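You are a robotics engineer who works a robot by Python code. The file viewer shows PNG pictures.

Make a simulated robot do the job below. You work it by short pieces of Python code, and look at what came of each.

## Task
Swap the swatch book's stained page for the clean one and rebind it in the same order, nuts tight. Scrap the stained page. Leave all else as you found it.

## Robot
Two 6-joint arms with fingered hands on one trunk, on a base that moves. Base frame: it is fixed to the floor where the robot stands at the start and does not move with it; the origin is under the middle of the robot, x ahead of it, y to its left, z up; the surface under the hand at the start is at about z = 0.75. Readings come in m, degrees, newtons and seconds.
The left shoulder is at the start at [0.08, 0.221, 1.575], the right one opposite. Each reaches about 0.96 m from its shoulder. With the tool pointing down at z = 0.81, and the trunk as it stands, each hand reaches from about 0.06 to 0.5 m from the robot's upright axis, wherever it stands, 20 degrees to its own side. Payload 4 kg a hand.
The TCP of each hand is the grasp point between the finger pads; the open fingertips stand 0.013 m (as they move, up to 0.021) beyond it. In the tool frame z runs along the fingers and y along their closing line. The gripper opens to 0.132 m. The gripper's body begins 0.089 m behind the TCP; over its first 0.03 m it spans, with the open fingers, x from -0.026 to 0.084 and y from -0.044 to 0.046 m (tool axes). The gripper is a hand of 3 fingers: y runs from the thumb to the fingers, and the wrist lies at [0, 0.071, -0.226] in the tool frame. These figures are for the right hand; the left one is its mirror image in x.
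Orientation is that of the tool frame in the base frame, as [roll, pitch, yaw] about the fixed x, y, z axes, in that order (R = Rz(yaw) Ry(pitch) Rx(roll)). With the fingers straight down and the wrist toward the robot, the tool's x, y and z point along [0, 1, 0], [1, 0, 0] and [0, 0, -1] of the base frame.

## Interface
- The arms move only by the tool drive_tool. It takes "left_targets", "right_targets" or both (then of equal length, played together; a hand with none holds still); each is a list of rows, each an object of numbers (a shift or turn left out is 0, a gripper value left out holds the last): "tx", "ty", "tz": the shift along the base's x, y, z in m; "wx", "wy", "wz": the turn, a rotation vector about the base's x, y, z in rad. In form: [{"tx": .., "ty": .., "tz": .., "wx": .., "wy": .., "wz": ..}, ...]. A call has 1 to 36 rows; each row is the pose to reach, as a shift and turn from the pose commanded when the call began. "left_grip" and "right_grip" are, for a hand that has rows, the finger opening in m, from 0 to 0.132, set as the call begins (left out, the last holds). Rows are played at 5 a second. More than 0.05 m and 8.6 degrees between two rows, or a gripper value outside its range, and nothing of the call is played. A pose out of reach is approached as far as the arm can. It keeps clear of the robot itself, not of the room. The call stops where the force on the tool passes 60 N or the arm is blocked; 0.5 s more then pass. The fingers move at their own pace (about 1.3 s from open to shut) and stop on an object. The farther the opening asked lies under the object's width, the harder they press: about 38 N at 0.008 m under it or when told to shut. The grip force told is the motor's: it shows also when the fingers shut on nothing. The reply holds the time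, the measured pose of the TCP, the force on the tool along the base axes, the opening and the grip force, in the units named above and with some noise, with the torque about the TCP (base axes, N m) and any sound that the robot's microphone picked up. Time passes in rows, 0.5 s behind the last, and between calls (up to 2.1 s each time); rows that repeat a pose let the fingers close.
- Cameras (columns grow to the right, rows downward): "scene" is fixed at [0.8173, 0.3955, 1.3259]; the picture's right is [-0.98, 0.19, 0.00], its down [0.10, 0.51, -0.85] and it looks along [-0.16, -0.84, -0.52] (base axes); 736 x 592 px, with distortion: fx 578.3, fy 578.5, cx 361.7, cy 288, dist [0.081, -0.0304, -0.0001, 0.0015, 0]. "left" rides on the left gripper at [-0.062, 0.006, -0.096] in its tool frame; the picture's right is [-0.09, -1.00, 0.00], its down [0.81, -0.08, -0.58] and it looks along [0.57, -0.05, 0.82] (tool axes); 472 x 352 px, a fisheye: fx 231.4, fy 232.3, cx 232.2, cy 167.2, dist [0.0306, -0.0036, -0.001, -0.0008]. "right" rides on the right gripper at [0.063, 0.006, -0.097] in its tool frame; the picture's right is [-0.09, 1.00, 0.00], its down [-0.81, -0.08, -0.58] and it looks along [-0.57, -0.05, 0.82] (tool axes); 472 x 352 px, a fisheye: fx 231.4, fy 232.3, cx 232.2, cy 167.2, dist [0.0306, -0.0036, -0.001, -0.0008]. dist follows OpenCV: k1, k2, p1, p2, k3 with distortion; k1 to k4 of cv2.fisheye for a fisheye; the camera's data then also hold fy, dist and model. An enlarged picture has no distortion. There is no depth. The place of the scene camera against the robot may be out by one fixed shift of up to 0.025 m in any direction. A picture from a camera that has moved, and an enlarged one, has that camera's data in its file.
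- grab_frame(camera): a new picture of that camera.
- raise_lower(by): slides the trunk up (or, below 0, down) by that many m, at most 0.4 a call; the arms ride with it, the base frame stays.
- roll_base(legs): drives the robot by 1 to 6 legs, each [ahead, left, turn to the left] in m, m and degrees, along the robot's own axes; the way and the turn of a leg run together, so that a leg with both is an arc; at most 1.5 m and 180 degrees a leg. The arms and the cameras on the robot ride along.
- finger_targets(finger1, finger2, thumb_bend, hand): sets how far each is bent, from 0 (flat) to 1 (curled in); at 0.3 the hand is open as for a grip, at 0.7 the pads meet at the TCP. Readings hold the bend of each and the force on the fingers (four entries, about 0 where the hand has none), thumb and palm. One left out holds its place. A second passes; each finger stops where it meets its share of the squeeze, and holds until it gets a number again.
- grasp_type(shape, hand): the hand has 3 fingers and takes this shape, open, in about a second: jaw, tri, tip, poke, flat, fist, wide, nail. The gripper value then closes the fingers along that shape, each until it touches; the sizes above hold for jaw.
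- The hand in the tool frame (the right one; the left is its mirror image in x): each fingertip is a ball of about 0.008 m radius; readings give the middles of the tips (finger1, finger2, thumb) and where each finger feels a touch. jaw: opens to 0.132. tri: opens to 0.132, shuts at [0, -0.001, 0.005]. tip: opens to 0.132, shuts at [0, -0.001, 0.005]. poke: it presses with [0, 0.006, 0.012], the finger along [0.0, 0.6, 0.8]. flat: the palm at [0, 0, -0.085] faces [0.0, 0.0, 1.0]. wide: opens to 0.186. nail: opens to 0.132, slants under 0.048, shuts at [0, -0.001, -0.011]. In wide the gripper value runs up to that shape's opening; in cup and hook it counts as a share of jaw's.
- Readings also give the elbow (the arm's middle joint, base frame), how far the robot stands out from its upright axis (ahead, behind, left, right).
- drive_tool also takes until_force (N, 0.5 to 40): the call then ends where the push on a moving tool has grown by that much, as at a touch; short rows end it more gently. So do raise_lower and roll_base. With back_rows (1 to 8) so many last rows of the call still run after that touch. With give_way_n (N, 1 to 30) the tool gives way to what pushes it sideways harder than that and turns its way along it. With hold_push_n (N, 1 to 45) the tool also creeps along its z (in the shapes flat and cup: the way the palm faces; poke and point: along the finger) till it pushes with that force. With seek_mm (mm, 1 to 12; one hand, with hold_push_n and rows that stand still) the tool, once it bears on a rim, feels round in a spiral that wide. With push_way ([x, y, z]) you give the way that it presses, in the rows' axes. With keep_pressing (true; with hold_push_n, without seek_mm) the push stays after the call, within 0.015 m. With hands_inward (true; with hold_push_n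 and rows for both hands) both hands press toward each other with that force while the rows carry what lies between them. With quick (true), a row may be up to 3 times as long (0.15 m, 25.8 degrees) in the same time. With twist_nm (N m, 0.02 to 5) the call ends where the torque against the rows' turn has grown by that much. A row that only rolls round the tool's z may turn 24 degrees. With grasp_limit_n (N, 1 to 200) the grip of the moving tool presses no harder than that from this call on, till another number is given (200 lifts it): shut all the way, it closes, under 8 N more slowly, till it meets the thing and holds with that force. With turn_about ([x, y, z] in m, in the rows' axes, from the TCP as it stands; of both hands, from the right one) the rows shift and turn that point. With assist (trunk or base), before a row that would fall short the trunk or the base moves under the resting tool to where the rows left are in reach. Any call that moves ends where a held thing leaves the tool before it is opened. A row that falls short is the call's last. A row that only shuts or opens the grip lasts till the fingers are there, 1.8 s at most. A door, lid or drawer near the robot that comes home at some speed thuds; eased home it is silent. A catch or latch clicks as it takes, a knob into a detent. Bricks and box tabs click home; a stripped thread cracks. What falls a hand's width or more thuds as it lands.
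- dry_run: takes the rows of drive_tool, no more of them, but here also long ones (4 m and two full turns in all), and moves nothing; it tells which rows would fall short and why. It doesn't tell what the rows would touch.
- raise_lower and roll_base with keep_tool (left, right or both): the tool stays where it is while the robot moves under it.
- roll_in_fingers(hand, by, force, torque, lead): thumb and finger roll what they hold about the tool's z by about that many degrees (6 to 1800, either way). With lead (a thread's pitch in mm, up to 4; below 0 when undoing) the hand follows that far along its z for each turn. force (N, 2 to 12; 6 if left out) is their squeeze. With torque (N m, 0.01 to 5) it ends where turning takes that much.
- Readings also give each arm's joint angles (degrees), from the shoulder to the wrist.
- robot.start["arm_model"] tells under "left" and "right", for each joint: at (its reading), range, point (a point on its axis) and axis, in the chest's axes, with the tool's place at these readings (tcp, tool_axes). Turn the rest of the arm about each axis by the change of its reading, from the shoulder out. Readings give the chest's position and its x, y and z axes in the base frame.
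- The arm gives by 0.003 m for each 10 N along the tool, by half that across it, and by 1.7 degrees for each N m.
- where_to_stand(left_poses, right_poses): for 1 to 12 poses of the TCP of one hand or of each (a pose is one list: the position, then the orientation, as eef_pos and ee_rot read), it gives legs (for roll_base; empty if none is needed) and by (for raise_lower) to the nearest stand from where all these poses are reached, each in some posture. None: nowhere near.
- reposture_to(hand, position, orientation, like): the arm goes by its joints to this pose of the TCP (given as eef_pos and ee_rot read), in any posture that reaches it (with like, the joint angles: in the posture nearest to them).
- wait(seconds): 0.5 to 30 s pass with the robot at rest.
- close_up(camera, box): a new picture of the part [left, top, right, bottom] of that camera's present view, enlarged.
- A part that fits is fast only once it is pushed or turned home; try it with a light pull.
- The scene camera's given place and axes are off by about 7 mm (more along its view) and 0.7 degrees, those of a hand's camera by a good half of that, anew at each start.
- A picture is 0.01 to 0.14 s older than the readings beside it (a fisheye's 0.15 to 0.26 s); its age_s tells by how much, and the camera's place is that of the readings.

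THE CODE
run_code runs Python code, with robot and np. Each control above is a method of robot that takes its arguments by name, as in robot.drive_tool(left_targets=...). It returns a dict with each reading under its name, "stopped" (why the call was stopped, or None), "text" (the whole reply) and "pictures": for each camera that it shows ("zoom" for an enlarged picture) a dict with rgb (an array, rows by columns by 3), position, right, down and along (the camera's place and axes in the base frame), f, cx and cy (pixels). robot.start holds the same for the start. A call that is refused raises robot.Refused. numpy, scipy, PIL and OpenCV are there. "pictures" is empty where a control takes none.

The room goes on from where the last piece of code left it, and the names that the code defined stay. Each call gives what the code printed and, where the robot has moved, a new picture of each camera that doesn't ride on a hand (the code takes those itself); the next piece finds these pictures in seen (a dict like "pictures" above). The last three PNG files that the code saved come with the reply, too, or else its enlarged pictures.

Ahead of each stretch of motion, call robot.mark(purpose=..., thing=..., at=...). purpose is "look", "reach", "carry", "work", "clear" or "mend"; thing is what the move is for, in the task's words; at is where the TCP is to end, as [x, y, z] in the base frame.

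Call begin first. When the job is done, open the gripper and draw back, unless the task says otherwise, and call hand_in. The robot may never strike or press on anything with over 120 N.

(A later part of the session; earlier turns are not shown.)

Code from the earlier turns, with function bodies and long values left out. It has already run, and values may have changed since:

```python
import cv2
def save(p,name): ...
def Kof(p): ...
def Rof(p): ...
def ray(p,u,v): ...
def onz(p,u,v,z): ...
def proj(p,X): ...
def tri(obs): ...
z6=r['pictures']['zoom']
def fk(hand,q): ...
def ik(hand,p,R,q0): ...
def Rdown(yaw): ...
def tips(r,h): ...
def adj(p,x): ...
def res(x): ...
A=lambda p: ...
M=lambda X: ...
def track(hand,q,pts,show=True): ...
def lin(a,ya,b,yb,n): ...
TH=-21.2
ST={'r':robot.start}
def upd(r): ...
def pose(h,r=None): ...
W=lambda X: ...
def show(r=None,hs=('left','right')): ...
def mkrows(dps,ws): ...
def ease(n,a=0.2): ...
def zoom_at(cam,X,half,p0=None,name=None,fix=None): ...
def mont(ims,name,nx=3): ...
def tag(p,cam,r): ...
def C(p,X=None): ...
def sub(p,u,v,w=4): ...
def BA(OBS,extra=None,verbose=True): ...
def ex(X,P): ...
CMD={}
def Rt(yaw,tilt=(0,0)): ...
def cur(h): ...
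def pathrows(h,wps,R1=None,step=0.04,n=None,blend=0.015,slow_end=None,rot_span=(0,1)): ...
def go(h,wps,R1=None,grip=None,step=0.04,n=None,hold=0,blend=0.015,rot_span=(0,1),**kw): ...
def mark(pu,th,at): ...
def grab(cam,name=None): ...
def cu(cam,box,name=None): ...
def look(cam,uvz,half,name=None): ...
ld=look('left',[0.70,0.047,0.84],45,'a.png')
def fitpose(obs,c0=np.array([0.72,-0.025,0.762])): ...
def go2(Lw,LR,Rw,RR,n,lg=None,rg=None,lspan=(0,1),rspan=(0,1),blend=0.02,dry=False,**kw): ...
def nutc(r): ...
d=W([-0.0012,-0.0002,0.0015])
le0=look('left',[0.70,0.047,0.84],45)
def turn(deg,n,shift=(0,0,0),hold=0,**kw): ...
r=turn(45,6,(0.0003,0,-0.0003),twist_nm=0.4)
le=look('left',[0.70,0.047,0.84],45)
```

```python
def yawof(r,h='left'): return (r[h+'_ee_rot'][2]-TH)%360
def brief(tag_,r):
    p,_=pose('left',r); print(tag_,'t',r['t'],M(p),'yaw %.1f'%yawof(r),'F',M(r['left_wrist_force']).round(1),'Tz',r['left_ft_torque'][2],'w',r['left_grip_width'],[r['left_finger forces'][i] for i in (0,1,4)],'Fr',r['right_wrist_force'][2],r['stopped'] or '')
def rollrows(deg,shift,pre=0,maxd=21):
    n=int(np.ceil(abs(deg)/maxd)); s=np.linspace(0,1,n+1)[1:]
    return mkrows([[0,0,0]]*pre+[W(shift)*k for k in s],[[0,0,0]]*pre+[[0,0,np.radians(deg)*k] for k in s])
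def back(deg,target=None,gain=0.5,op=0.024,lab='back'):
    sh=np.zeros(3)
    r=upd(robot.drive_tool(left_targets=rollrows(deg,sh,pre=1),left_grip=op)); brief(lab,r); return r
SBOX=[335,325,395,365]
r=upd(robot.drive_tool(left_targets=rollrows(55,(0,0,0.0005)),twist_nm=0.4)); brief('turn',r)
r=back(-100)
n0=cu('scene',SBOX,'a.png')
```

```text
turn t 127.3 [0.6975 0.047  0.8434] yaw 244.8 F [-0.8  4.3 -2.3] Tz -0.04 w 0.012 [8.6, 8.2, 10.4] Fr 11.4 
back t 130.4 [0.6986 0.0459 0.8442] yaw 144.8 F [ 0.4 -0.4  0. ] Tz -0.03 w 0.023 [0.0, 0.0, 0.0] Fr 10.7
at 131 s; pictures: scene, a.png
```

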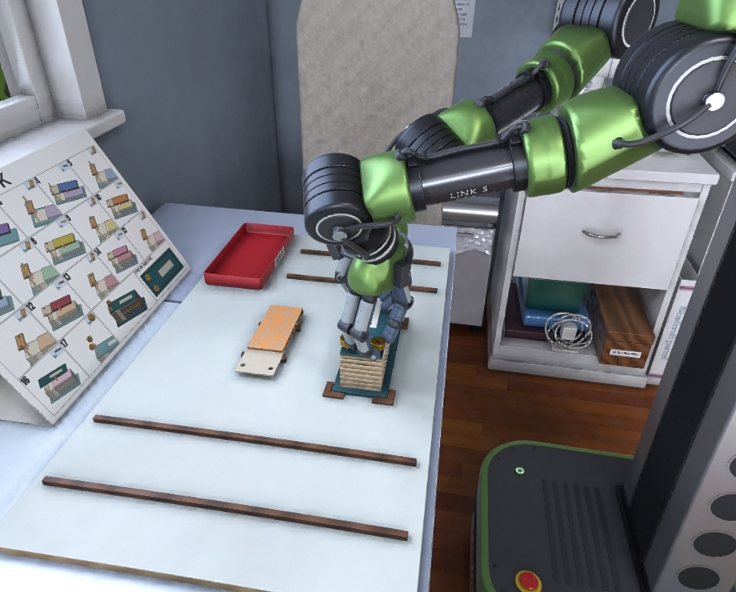

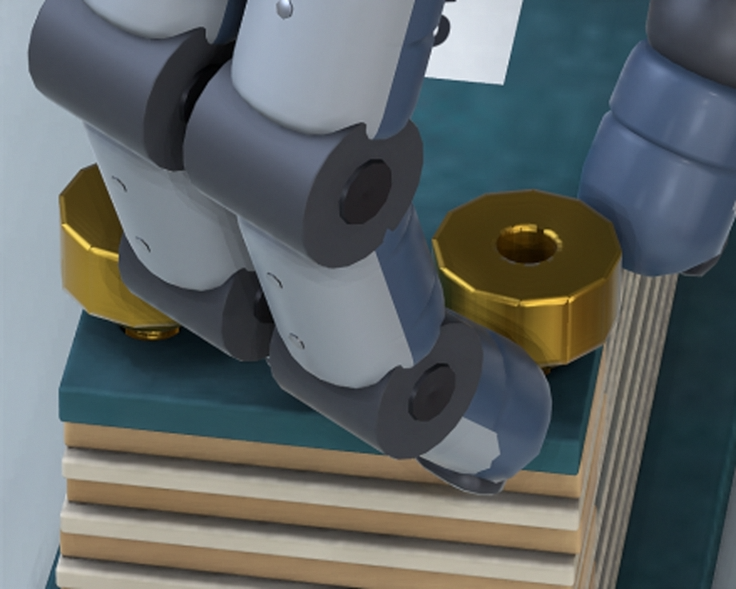

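```python
def undo_stroke(deg,rise,bias=0.0008,corr=(0,0,0),stop_if_free=False):
    r=upd(robot.drive_tool(left_targets=rollrows(deg,(0,0,rise+bias),pre=2),left_grip=0.0,grasp_limit_n=9,twist_nm=0.4)); brief('turn',r)
    if r['stopped']: return r,False
    r2=upd(robot.drive_tool(left_targets=rollrows(-deg,np.array([0,0,-bias])+corr,pre=1),left_grip=0.024)); brief('back',r2)
    return r2,not r2['stopped']
ims=[]
for i in range(4):
    r,ok=undo_stroke(100,0.0003)
    ims.append(cu('scene',SBOX)['rgb'][130:400,410:660])
    if not ok: break
mont([z6['rgb'][130:400,410:660],n0['rgb'][130:400,410:660]]+ims,'a.png',6)
```

```text
turn t 132.9 [0.6992 0.046  0.8443] yaw 244.9 F [1.6 1.7 0.6] Tz 0.0 w 0.0107 [5.5, 3.3, 7.2] Fr 11.1 
back t 135.8 [0.6983 0.0459 0.8429] yaw 144.9 F [-0.3 -0.6  0.2] Tz 0.03 w 0.024 [0.0, 0.0, 0.0] Fr 11.5 
turn t 138.2 [0.6994 0.0456 0.845 ] yaw 245.1 F [ 0.9 -1.2 -1.6] Tz -0.04 w 0.01 [3.1, 3.2, 6.7] Fr 7.3 
back t 140.8 [0.6987 0.0464 0.846 ] yaw 145.0 F [-0.5 -0.3  0.1] Tz -0.01 w 0.0239 [0.0, 0.0, 0.1] Fr 5.8 
turn t 143.2 [0.7001 0.0458 0.8451] yaw 245.1 F [ 1.1 -0.8  0.5] Tz 0.0 w 0.0081 [1.9, 2.3, 5.2] Fr 6.3 
back t 145.9 [0.6997 0.0456 0.8448] yaw 145.2 F [-0.7 -0.3  0. ] Tz 0.0 w 0.0237 [0.1, 0.0, 0.1] Fr 5.7 
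turn t 148.4 [0.7001 0.0459 0.8453] yaw 244.8 F [1.4 0.8 0.3] Tz -0.04 w 0.0117 [4.7, 3.6, 6.5] Fr 6.8 
back t 150.9 [0.6984 0.0462 0.8448] yaw 144.8 F [ 0.2  0.7 -0.5] Tz -0.02 w 0.0252 [0.0, 0.1, 0.0] Fr 7.6
at 151 s; pictures: scene, a.png
```

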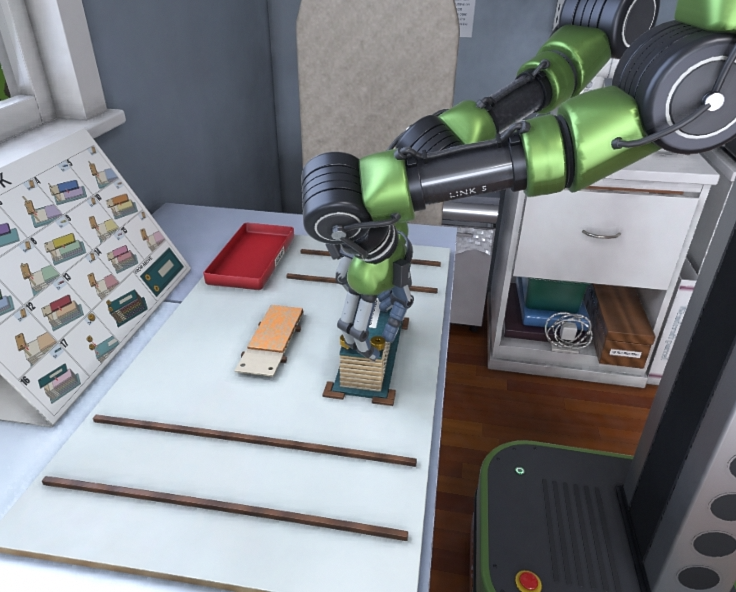

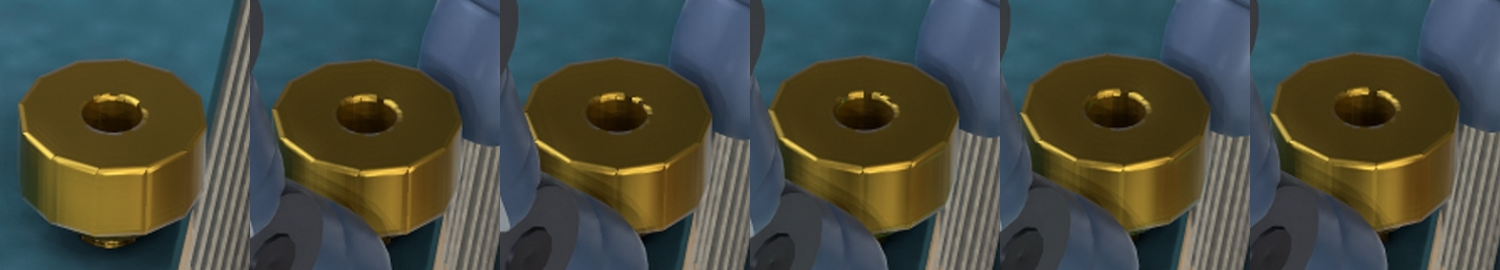

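```python
def nutpx(z,tmpl,roi):
    g=cv2.cvtColor(z['rgb'],cv2.COLOR_RGB2GRAY)[roi[1]:roi[3],roi[0]:roi[2]]
    m=cv2.matchTemplate(g,tmpl,cv2.TM_CCOEFF_NORMED); _,v,_,l=cv2.minMaxLoc(m); return l[0]+roi[0]+tmpl.shape[1]//2,l[1]+roi[1]+tmpl.shape[0]//2,round(v,2)
TM=cv2.cvtColor(n0['rgb'],cv2.COLOR_RGB2GRAY)[243-32:243+33,527-50:527+51]
def undo_stroke(deg,rise,bias=0.0018,corr=(0,0,0),thr=-1.0):
    rows=rollrows(deg,(0,0,rise),pre=2); last=dict(rows[-1]); last['tz']+=bias; rows+=[last]
    r=upd(robot.drive_tool(left_targets=rows,left_grip=0.0,grasp_limit_n=9,twist_nm=0.4)); brief('turn',r)
    if r['stopped']: return r,'stop'
    if r['left_wrist_force'][2]>thr: return r,'free?'
    return unwind(deg,bias,corr)
def unwind(deg,bias,corr=(0,0,0)):
    rows=rollrows(-deg,corr,pre=1)
    for k in rows: k['tz']-=bias
    r2=upd(robot.drive_tool(left_targets=rows,left_grip=0.024)); brief('back',r2)
    return r2,('stop' if r2['stopped'] else 'on')
ims=[]
for i in range(6):
    r,st=undo_stroke(100,0.00027)
    if st!='on': break
    z=cu('scene',SBOX); ims.append(z['rgb'][130:400,410:660]); print(nutpx(z,TM,(440,130,620,300)))
print(st)
if ims: mont(ims,'a.png',6)
```

```text
turn t 153.4 [0.7001 0.0456 0.8443] yaw 244.8 F [ 1.3  1.9 -2.2] Tz -0.03 w 0.0127 [5.5, 3.7, 6.4] Fr 7.7 
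back t 155.2 [0.6977 0.0446 0.8459] yaw 144.7 F [ 0.9 -0.3 -0.7] Tz -0.05 w 0.0252 [0.0, 0.1, 0.1] Fr 7.2 
(526, 234, 0.82)
turn t 157.7 [0.6987 0.0456 0.8464] yaw 244.9 F [ 1.7  2.7 -3.1] Tz -0.01 w 0.012 [5.1, 3.8, 6.1] Fr 8.3 
back t 159.3 [0.6992 0.0453 0.845 ] yaw 145.1 F [-0.1  0.4  0.2] Tz 0.03 w 0.0249 [0.0, 0.0, 0.0] Fr 6.4 
(525, 232, 0.8)
turn t 161.9 [0.6999 0.0462 0.8453] yaw 244.9 F [ 1.1  1.5 -4.1] Tz -0.01 w 0.0139 [4.7, 3.1, 6.3] Fr 7.0 
back t 163.6 [0.6996 0.0458 0.8449] yaw 145.0 F [ 0.3 -0.5 -0.1] Tz -0.01 w 0.025 [0.1, 0.0, 0.1] Fr 6.2 
(527, 230, 0.96)
turn t 166.5 [0.6988 0.0464 0.8463] yaw 244.9 F [-1.4  1.4 -3.3] Tz -0.05 w 0.0113 [3.7, 3.7, 4.6] Fr 7.1 
back t 168.3 [0.6995 0.0458 0.8465] yaw 145.0 F [ 0.3 -0.3 -0.4] Tz 0.03 w 0.0251 [0.0, 0.0, 0.0] Fr 5.9 
(526, 228, 0.99)
turn t 171.0 [0.6994 0.0463 0.8466] yaw 245.2 F [-0.  -0.2 -4.8] Tz -0.02 w 0.0135 [4.3, 3.7, 6.2] Fr 7.4 
back t 172.6 [0.6995 0.0447 0.8461] yaw 145.1 F [-1.1  0.4  0.3] Tz -0.01 w 0.0239 [0.1, 0.1, 0.1] Fr 6.6 
(525, 226, 0.88)
turn t 175.6 [0.7002 0.0466 0.8464] yaw 244.8 F [ 2.1 -0.4 -3.2] Tz 0.0 w 0.0114 [4.7, 3.0, 8.1] Fr 8.0 
back t 177.6 [0.6982 0.046  0.8464] yaw 144.8 F [-0.4  0.   0.7] Tz 0.0 w 0.0255 [0.0, 0.0, 0.0] Fr 7.8 
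(526, 225, 0.81)
on
at 178 s; pictures: scene, a.png
```

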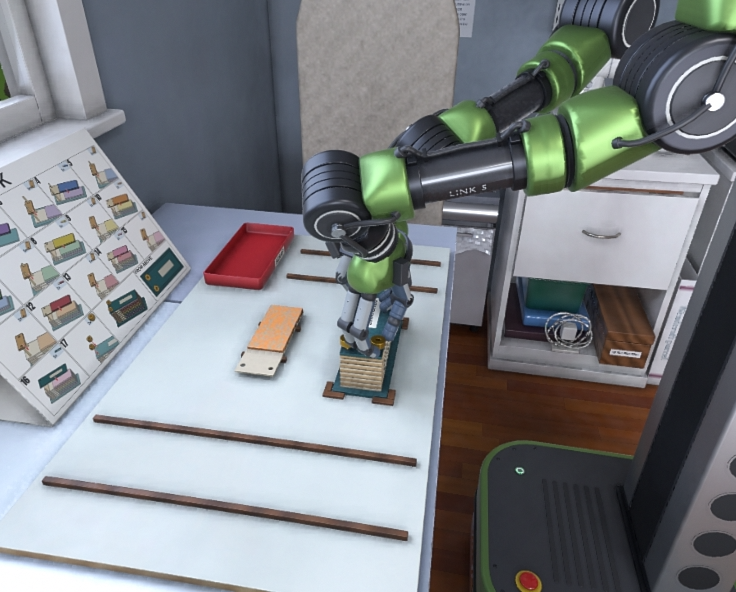

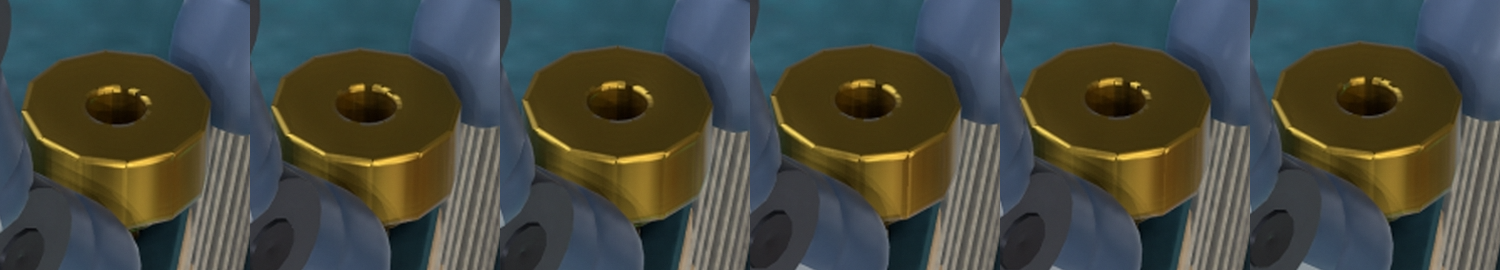

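```python
ims=[]; last=225
for i in range(8):
    r,st=undo_stroke(100,0.00026)
    if st!='on': break
    z=cu('scene',SBOX); ims.append(z['rgb'][130:400,410:660]); px=nutpx(z,TM,(440,130,620,300)); print(px)
    if px[1]>last: st='no rise'; break
    last=px[1]
print(st)
if ims: mont(ims,'a.png',4)
le=look('left',[0.70,0.047,0.845],45,'b.png')
```

```text
turn t 180.6 [0.6998 0.0462 0.8483] yaw 244.8 F [ 0.6  0.9 -0.3] Tz 0.02 w 0.014 [3.8, 2.8, 5.3] Fr 6.7 
free?
at 181 s; pictures: scene, b.png
```

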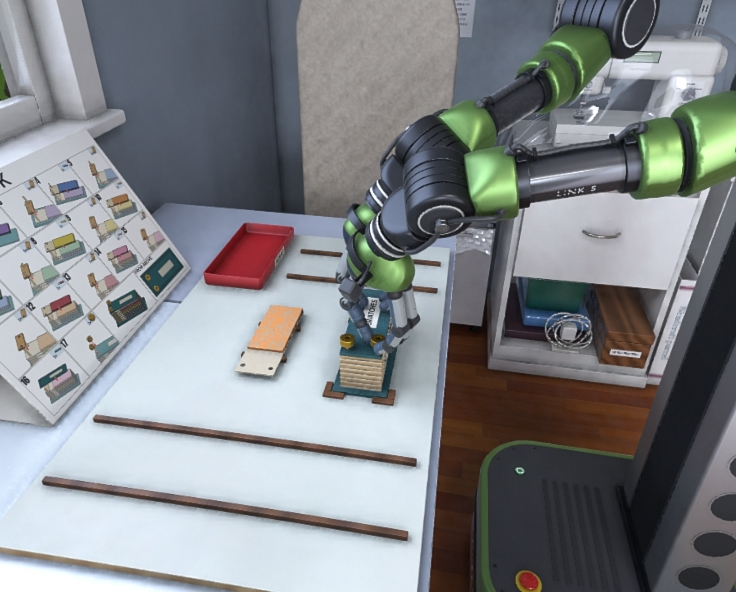

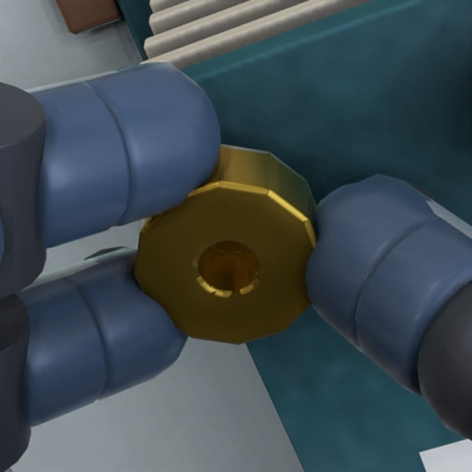

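```python
mark('carry','near nut',[0.65,0.13,0.777])
r=upd(robot.drive_tool(left_targets=mkrows([[0,0,z] for z in (0.003,0.007,0.012,0.016)],[[0,0,0]]*4),until_force=3.0)); brief('lift',r); print(r['left_fingertips'],nutc(r))
rN=r
n1=cu('scene',[340,315,400,363],'a.png'); le=look('left',[0.70,0.047,0.855],45,'b.png'); rk=look('right',[0.70,0.047,0.845],30,'c.png')
```

```text
lift t 182.1 [0.6984 0.0466 0.8642] yaw 244.8 F [-0.1  0.2 -0.2] Tz 0.04 w 0.0139 [3.5, 3.0, 4.6] Fr 6.7 
[[-0.0118, 0.0124, 0.0056], [0.0121, 0.0134, 0.0039], [0.0007, -0.015, 0.0026]] (array([0.0006, 0.0015]), np.float64(0.01651779680720288))
at 182 s; pictures: scene, a.png, b.png, c.png
```

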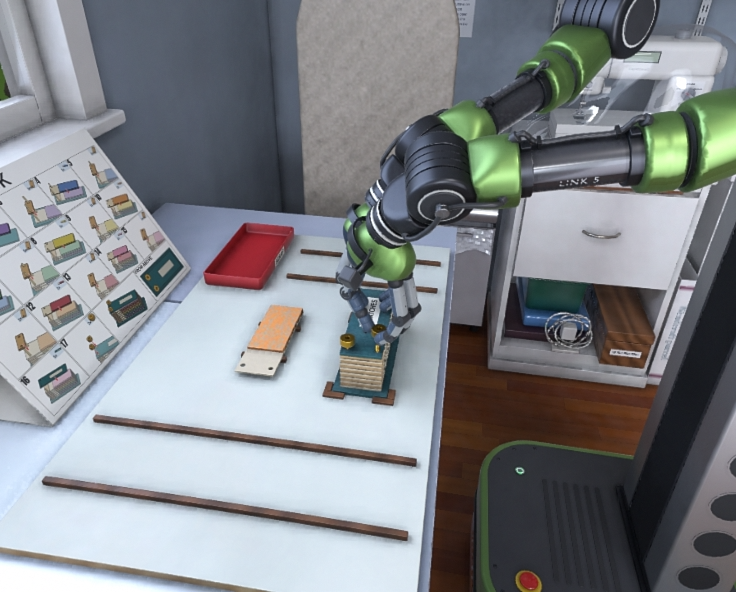

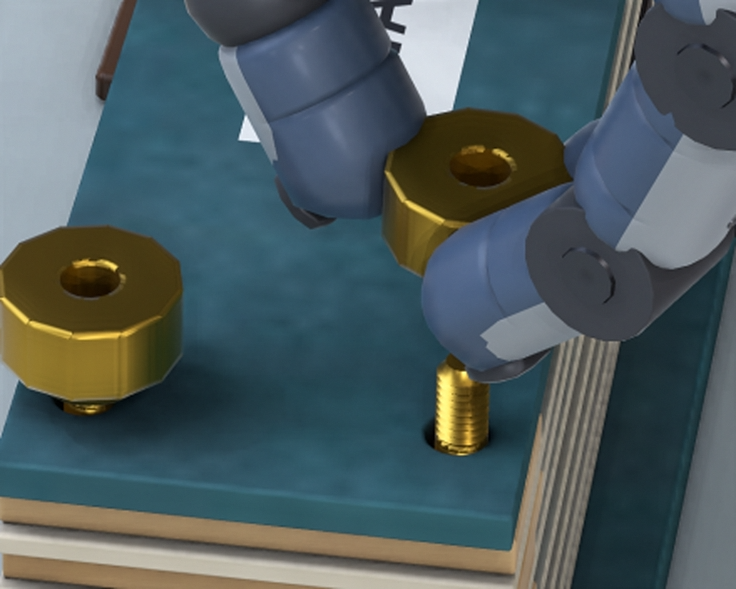

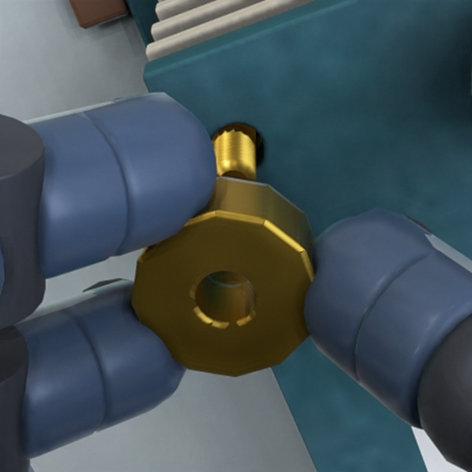

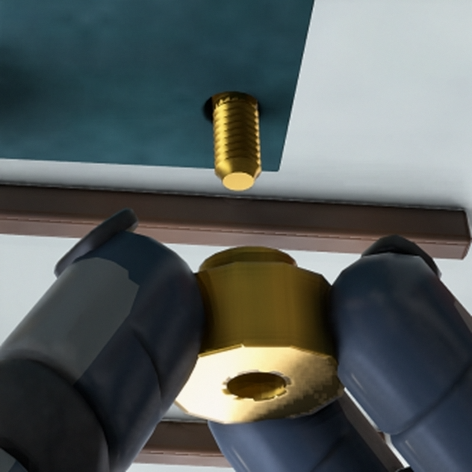

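```python
def onu(p,u,v,uu=None,vv=None):
    o,d=ray(C(p),u,v); o=M(o); d=M(d); t=(uu-o[0])/d[0] if uu is not None else (vv-o[1])/d[1]; return o+t*d
print('post base',M(tri([(C(n1),461,440),(C(rk),235,104)])[0]))
print('post top',onu(rk,238,181,vv=0.0468))
Xn,e=tri([(C(n1),481,166),(C(rk),257,386),(C(le),226,296)]); print('nut top',M(Xn),e,'in tool',(Xn-pose('left',rN)[0])@pose('left',rN)[1])
vc=M(Xn)[1]
print('head top front',onu(rk,258,343,vv=vc-0.01),'head bottom front',onu(rk,252,262,vv=vc-0.01),'boss bottom front',onu(rk,250,246,vv=vc-0.0065),'boss width',onu(rk,203,265,vv=vc)[0]-onu(rk,296,265,vv=vc)[0])
print('hole w',onu(rk,203,107,vv=0.0468)[0]-onu(rk,260,105,vv=0.0468)[0],'post w',onu(rk,214,140,vv=0.0468)[0]-onu(rk,259,140,vv=0.0468)[0],'tip w',onu(rk,223,181,vv=0.0468)[0]-onu(rk,254,181,vv=0.0468)[0])
CMD.pop('left',None)
print(robot.dry_run(left_targets=pathrows('left',[[0.68,0.115,0.865],[0.65,0.13,0.83],[0.65,0.13,0.776]],Rt(185))[0])['text'])
```

```text
post base [0.6985 0.0476 0.8282]
post top [0.6989 0.0468 0.8399]
nut top [0.6979 0.0462 0.8651] [0.0006, 0.0003, 0.0006] in tool [ 0.0006  0.0002 -0.0009]
head top front [0.6991 0.0362 0.8658] head bottom front [0.6993 0.0362 0.8566] boss bottom front [0.6989 0.0397 0.8526] boss width 0.01124970832513661
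hole w 0.00759850417538821 post w 0.005869157389088109 tip w 0.003945740768313999
every row is in reach
left fingertips at the last pose, as now bent (base frame): [[0.668, -0.107, 0.772], [0.645, -0.099, 0.773], [0.649, -0.129, 0.774]]
at 182 s; pictures: scene
```

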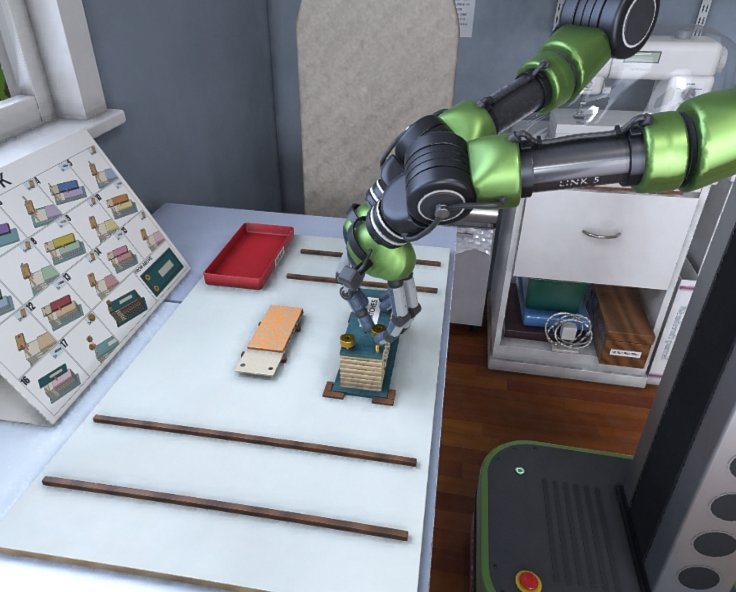

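```python
PN1=np.array([0.648,0.132]); PN2=np.array([0.690,0.132])
mark('carry','near nut',[*PN1,0.776])
r=go('left',[[*PN1,0.866],[*PN1,0.783]],Rt(180),n=11,blend=0.045,rot_span=(0,0.75))
r=go('left',[[*PN1,0.769]],Rt(180),n=3,until_force=1.5); print(r['left_fingertips'])
pn=look('left',[*PN1,0.772],45,'a.png')
```

```text
Traceback (most recent call last):
  File "code45", line 4, in <module>
    r=go('left',[[*PN1,0.866],[*PN1,0.783]],Rt(180),n=11,blend=0.045,rot_span=(0,0.75))
  File "code18", line 29, in go
    r=upd(robot.drive_tool(**a,**kw))
          ~~~~~~~~~~~~~~~~^^^^^^^^^^
Refused: row 4 steps farther than a row can; nothing moved
at 182 s; pictures: scene
```

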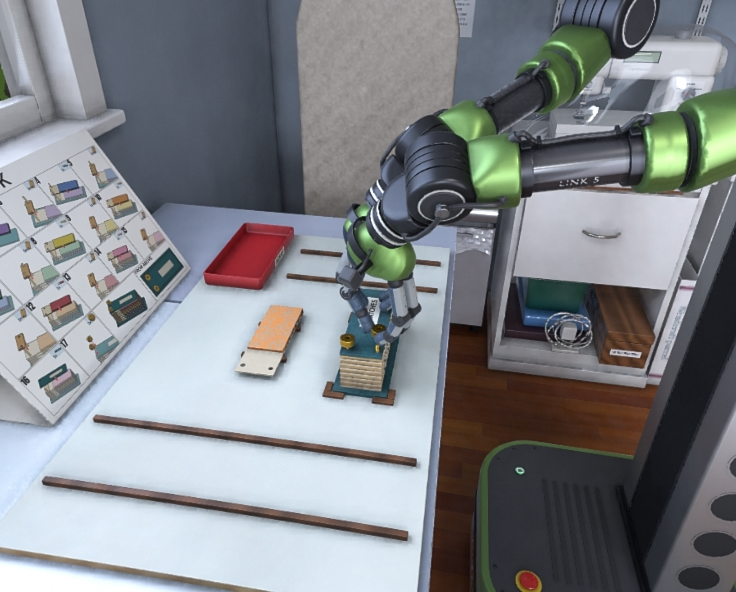

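```python
_pr=pathrows
def rows_ok(rows):
    P=np.array([[0,0,0]]+[[k['tx'],k['ty'],k['tz']] for k in rows]); Wv=np.array([[0,0,0]]+[[k['wx'],k['wy'],k['wz']] for k in rows])
    return np.linalg.norm(np.diff(P,axis=0),axis=1).max()<0.049 and np.degrees(np.linalg.norm(np.diff(Wv,axis=0),axis=1)).max()<8.4
def go(h,wps,R1=None,grip=None,step=0.04,n=None,hold=0,blend=0.015,rot_span=(0,1),**kw):
    rows,end=pathrows(h,wps,R1,step,n,blend,rot_span=rot_span)
    while not rows_ok(rows): rows,end=pathrows(h,wps,R1,step,len(rows)+1,blend,rot_span=rot_span)
    rows+=[rows[-1]]*hold
    a={h+'_targets':rows}
    if grip is not None: a[h+'_grip']=grip
    r=upd(robot.drive_tool(**a,**kw))
    CMD.pop(h,None)
    if not(r['stopped'] or 'hold_push_n' in kw or 'give_way_n' in kw):
        pm,Rm_=pose(h,r); CMD[h]=(0.5*end[0]+0.5*pm,end[1]) if np.linalg.norm(r[h+'_wrist_force'])<2 else end
    show(r,(h,)); return r
r=go('left',[[*PN1,0.866],[*PN1,0.783]],Rt(180),n=11,blend=0.045,rot_span=(0,0.85))
r=go('left',[[*PN1,0.769]],Rt(180),n=3,until_force=1.5); print(r['left_fingertips'])
pn=look('left',[*PN1,0.772],45,'a.png')
```

```text
t 185.1 stopped: None
  left uvz [0.6477 0.1317 0.7838] rpy [-179.8    0.2  180.2] F [ 0.7 -0.7 -0.3] T [ 0.02 -0.02  0.  ] w 0.0098 ff 6.4 [1.6, 1.5, 0.1, 0.0, 2.4, 0.0] q [27.0, 1.0, 0.0, 65.2, 35.4, -87.3, 54.9]
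t 186.2 stopped: stopped in row 3 (left hand): the force on the tool changed by as much as was asked; the commanded pose now lies on the row's line, as far along as the tool got
  left uvz [0.6497 0.1319 0.7768] rpy [-179.8    0.2  180.2] F [-0.   0.6 -0.9] T [-0.01 -0.04  0.  ] w 0.009 ff 6.6 [2.4, 2.7, 0.0, 0.0, 3.5, 0.1] q [26.9, 1.6, 0.0, 63.5, 35.4, -86.3, 54.4]
[[-0.0124, 0.0076, 0.0043], [0.0115, 0.011, 0.0039], [-0.0002, -0.0106, 0.0025]]
at 186 s; pictures: scene, a.png
```

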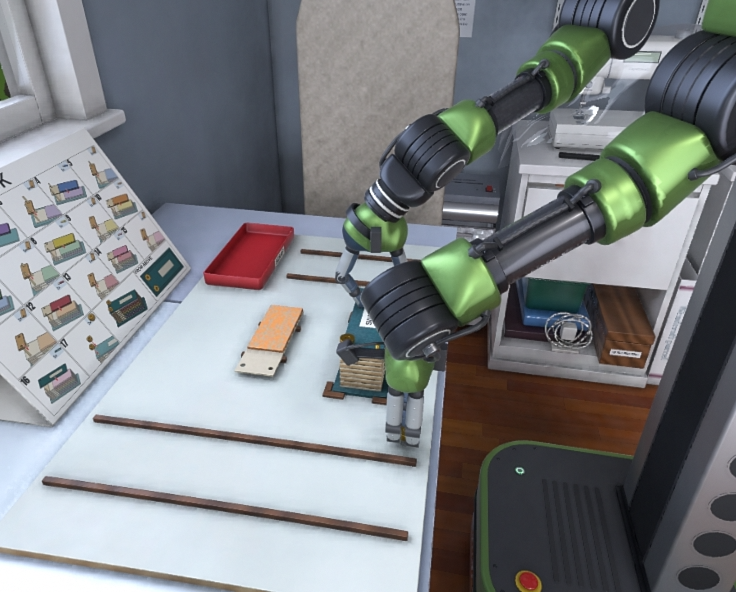

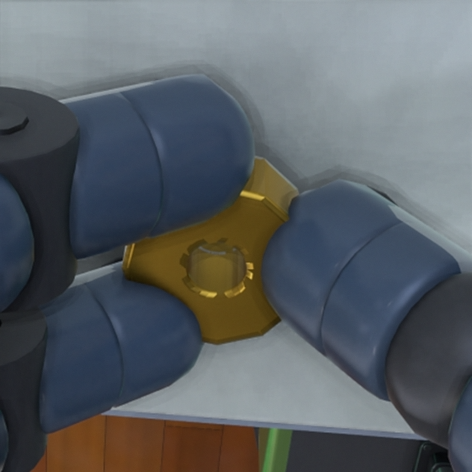

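```python
sn=look('scene',[*PN1,0.772],25,'a.png'); Rg=grab('right','b.png')
print(ST['r'].get('left_touch'))
```

```text
[[-0.0096, 0.006, 0.0037], [0.0088, 0.0079, 0.004], [-0.0011, -0.0074, 0.0032]]
at 186 s; pictures: a.png, b.png
```

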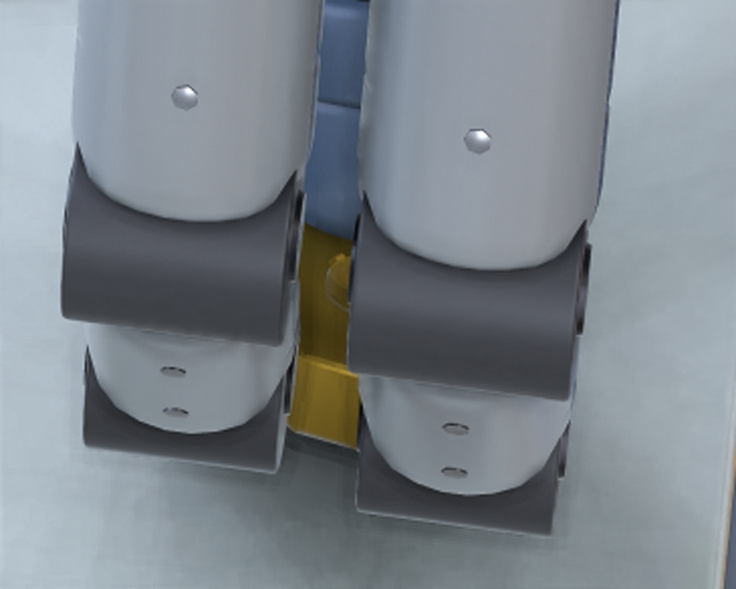

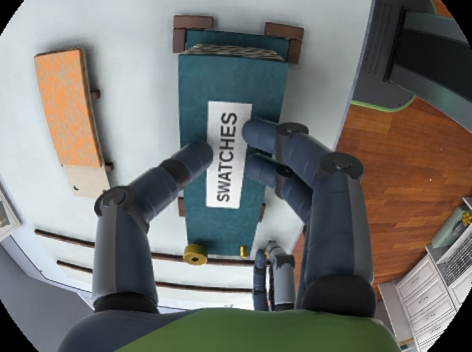

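```python
r=upd(robot.drive_tool(left_targets=mkrows([[0,0,-0.0015]],[[0,0,0]]))); brief('down',r)
mark('clear','near nut',[*PN1,0.80])
r=upd(robot.drive_tool(left_targets=mkrows([[0,0,0]],[[0,0,0]]),left_grip=0.025)); brief('open',r); CMD.pop('left',None)
pn=look('left',[*PN1,0.772],45,'a.png'); rP=r
```

```text
down t 187.0 [0.6488 0.132  0.7766] yaw 180.2 F [ 1.1 -0.2 -0.6] Tz -0.01 w 0.009 [2.3, 2.5, 3.6] Fr 3.0 
open t 188.3 [0.6485 0.1317 0.7768] yaw 180.2 F [ 1.4 -0.2  0.4] Tz 0.0 w 0.0239 [0.0, 0.3, 0.3] Fr 2.8
at 188 s; pictures: scene, a.png
```

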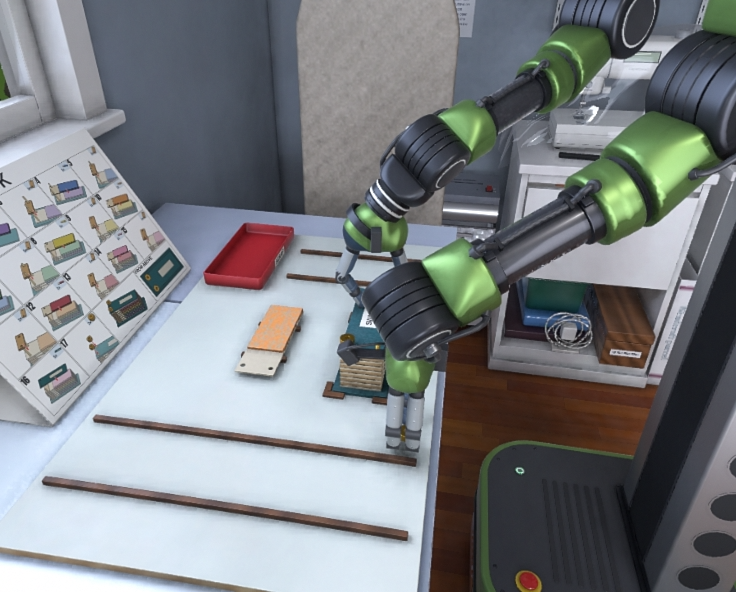

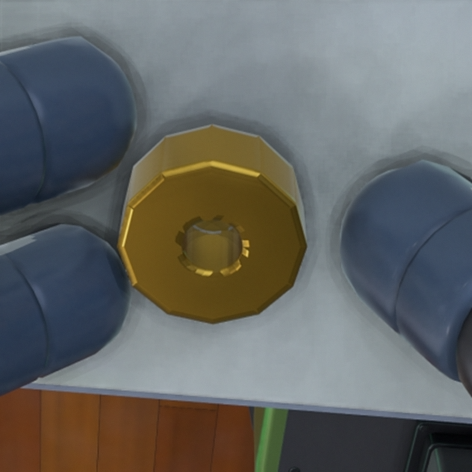

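```python
Xp=onz(C(pn),213,245,0.7765); print(M(Xp), 'dia',np.linalg.norm(onz(C(pn),119,247,0.7765)-onz(C(pn),306,246,0.7765)))
print('ref dia',np.linalg.norm(onz(C(ld),155,262,0.8446)-onz(C(ld),339,273,0.8446)))
mark('reach','far nut',[0.741,0.0467,0.8445])
r=go('left',[[*PN1,0.872],[0.741,0.0467,0.872],[0.741,0.0467,0.860]],Rt(140),n=12,blend=0.04,rot_span=(0.3,0.95))
lq=look('left',[0.741,0.047,0.845],45,'a.png'); print(proj(C(lq),W([0.741,0.0467,0.8446])))
sn=look('scene',[*PN1,0.772],25,'b.png'); print(proj(C(sn),Xp)); show()
```

```text
[0.6496 0.1344 0.7765] dia 0.020526615537641155
ref dia 0.020502560233171246
t 191.2 stopped: None
  left uvz [0.7421 0.0461 0.8587] rpy [179.9  -0.4 139.8] F [ 0.3 -0.5  0.2] T [-0.01 -0.   -0.04] w 0.0257 ff 0.0 [0.0, 0.0, 0.0, 0.0, 0.2, 0.1] q [6.7, 13.3, 0.0, 63.6, 27.1, -106.3, 44.4]
[[239.6326 240.4124]]
[[342.34   270.4616]]
t 191.2 stopped: None
  left uvz [0.7421 0.0461 0.8587] rpy [179.9  -0.4 139.8] F [ 0.3 -0.5  0.2] T [-0.01 -0.   -0.04] w 0.0257 ff 0.0 [0.0, 0.0, 0.0, 0.0, 0.2, 0.1] q [6.7, 13.3, 0.0, 63.6, 27.1, -106.3, 44.4]
  right uvz [ 0.7205 -0.0579  0.8424] rpy [-179.9   -0.1  -80. ] F [-0.2  0.   3.6] T [ 0.03 -0.03  0.04] w 0.0198 ff 0.8 [0.8, 0.6, 0.0, 0.0, 1.4, 0.1] q [-46.3, 14.6, 0.0, 58.8, -32.9, -44.0, -126.1]
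at 191 s; pictures: scene, a.png, b.png
```

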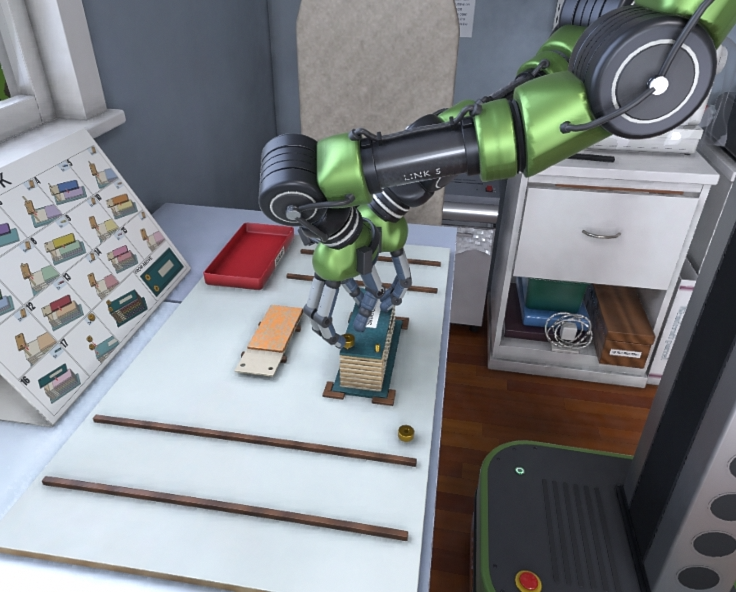

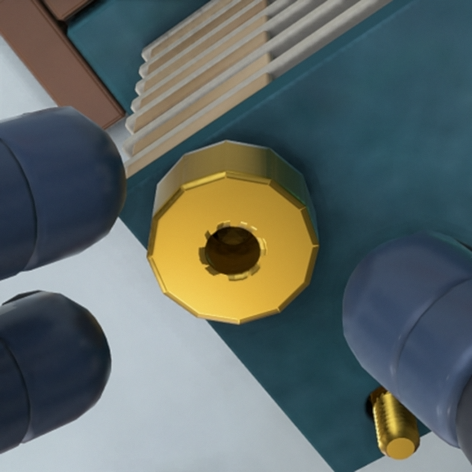

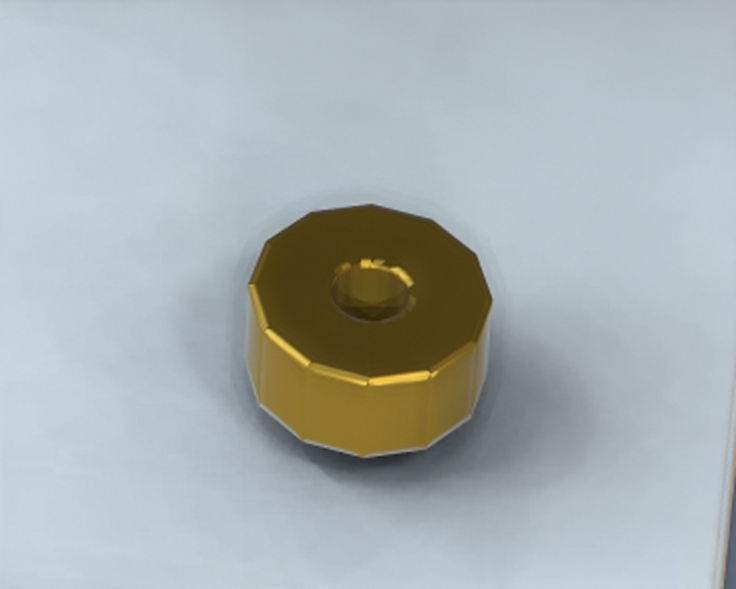

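```python
Xf=M(onz(C(lq),233,250,0.8446)); print(Xf)
tgt=[0.5*(Xf[0]+0.741),0.5*(Xf[1]+0.0467),0.8442]
a,ea=pathrows('left',[tgt],Rt(140),n=3); b=mkrows([[0,0,-0.002*k/3] for k in (1,2,3)],[[0,0,0]]*3)
r=upd(robot.drive_tool(left_targets=a,right_targets=b,left_grip=0.024)); CMD.clear(); brief('down',r)
mark('work','far nut',tgt)
r=upd(robot.drive_tool(left_targets=mkrows([[0,0,0]]*4,[[0,0,0]]*4),left_grip=0.0,grasp_limit_n=12)); brief('grip',r); print(r['left_fingertips'],nutc(r),r.get('left_touch'))
le0=look('left',[0.741,0.047,0.84],45)
r=turn(15,3,twist_nm=0.3); brief('15',r)
le=look('left',[0.741,0.047,0.84],45); mont([le0,le],'a.png',2)
```

```text
[0.7404 0.0481 0.8446]
down t 192.2 [0.7419 0.047  0.8431] yaw 139.9 F [ 0.  -0.9 -1. ] Tz 0.01 w 0.0246 [0.0, 0.0, 0.1] Fr 7.7 
grip t 194.0 [0.7406 0.0468 0.8441] yaw 139.9 F [-0.9 -0.4  0.4] Tz 0.01 w 0.0104 [4.8, 3.0, 7.1] Fr 6.6 
[[-0.0118, 0.0108, 0.0063], [0.0126, 0.0086, 0.0049], [0.0007, -0.0171, 0.0038]] (array([-0.0006, -0.0009]), np.float64(0.01623577484381543)) [[-0.0098, 0.0053, 0.0061], [0.006, 0.0058, 0.0048], [-0.0002, -0.0103, 0.0041]]
15 t 195.3 [0.741  0.0465 0.8442] yaw 154.8 F [ 0.8  1.1 -0.1] Tz -0.07 w 0.0102 [6.2, 4.3, 7.4] Fr 6.7
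at 195 s; pictures: scene, a.png
```

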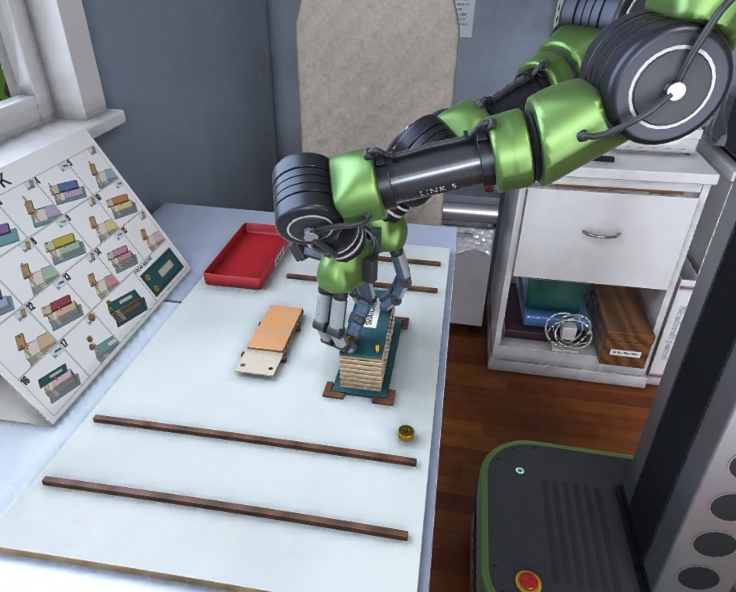

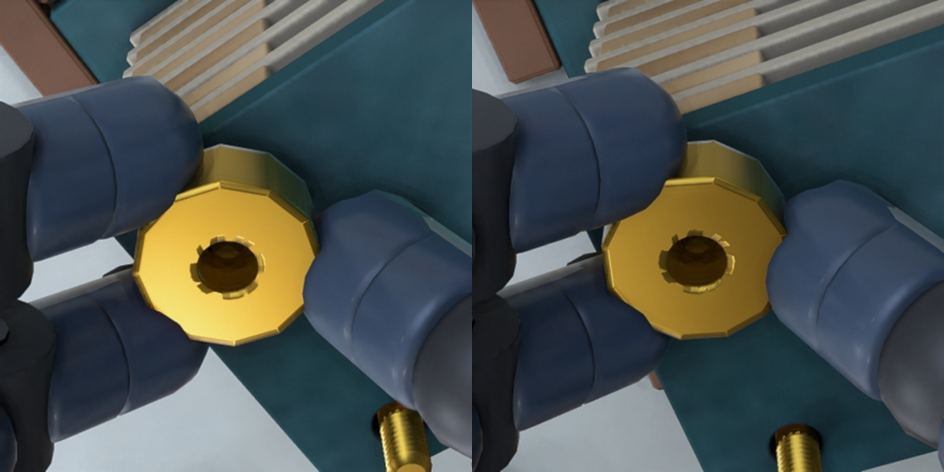

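```python
r=upd(robot.drive_tool(left_targets=mkrows([[0,0,0]]*3,[[0,0,0]]*3),left_grip=0.0,grasp_limit_n=24)); brief('grip',r); print(r['left_fingertips'],nutc(r),r['left_finger_force'])
le0=look('left',[0.741,0.047,0.84],45)
r=turn(15,3,twist_nm=0.4); brief('15',r)
le=look('left',[0.741,0.047,0.84],45); mont([le0,le],'a.png',2)
```

```text
grip t 196.3 [0.741  0.0465 0.8439] yaw 154.8 F [ 1.1 -1.9 -0.3] Tz -0.03 w 0.0101 [11.4, 8.8, 17.0] Fr 7.4 
[[-0.012, 0.0092, 0.0046], [0.0127, 0.0078, 0.0044], [0.0006, -0.0163, 0.0024]] (array([-0.0002, -0.0008]), np.float64(0.015497901216502836)) 16.7
15 t 197.5 [0.7411 0.0464 0.8439] yaw 169.4 F [ 1.3 -2.7  0.6] Tz -0.23 w 0.01 [17.7, 12.5, 25.2] Fr 7.6
at 198 s; pictures: scene, a.png
```

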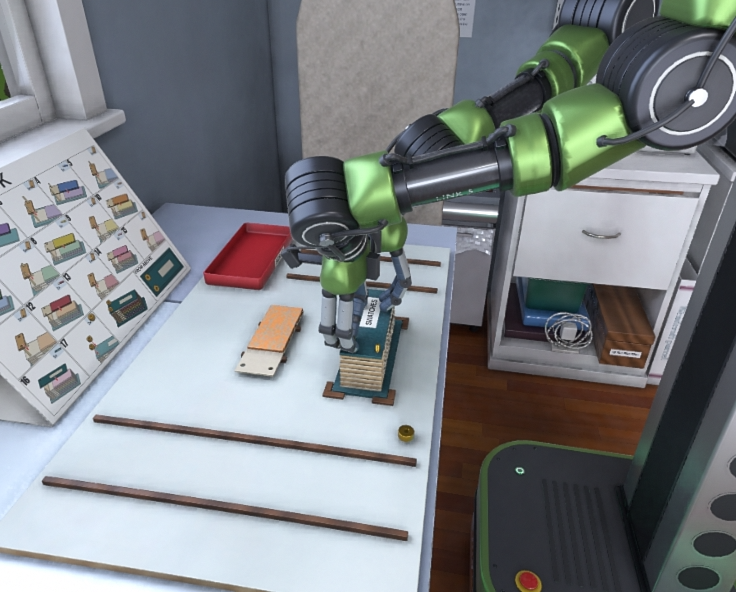

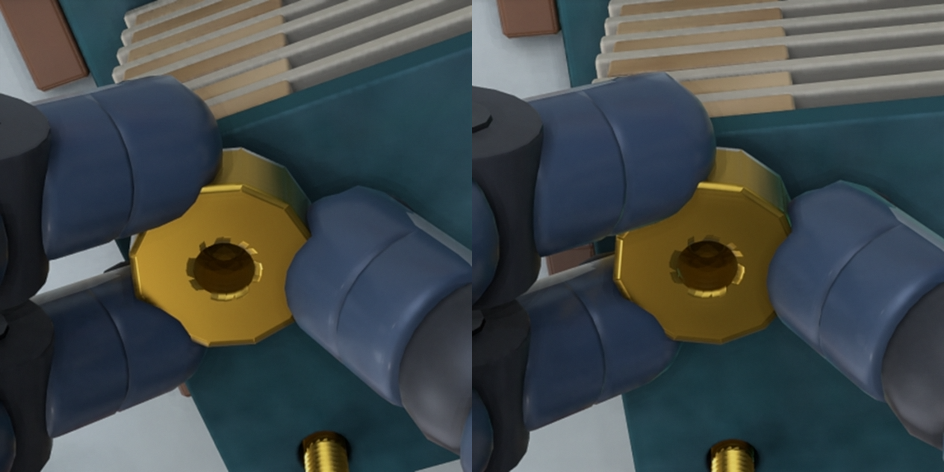

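```python
ims=[le]
for i in range(2):
    r=turn(20,2,twist_nm=0.3); brief('20',r); ims.append(look('left',[0.741,0.047,0.84],45))
mont(ims,'a.png',3)
```

```text
20 t 198.6 [0.7402 0.0463 0.843 ] yaw 190.0 F [-0.  -1.   0.6] Tz -0.03 w 0.0105 [14.3, 13.2, 22.9] Fr 6.5 
20 t 199.5 [0.7399 0.0464 0.8433] yaw 209.9 F [ 0.6 -2.6  0.6] Tz 0.01 w 0.01 [12.9, 13.5, 22.2] Fr 7.0
at 200 s; pictures: scene, a.png
```

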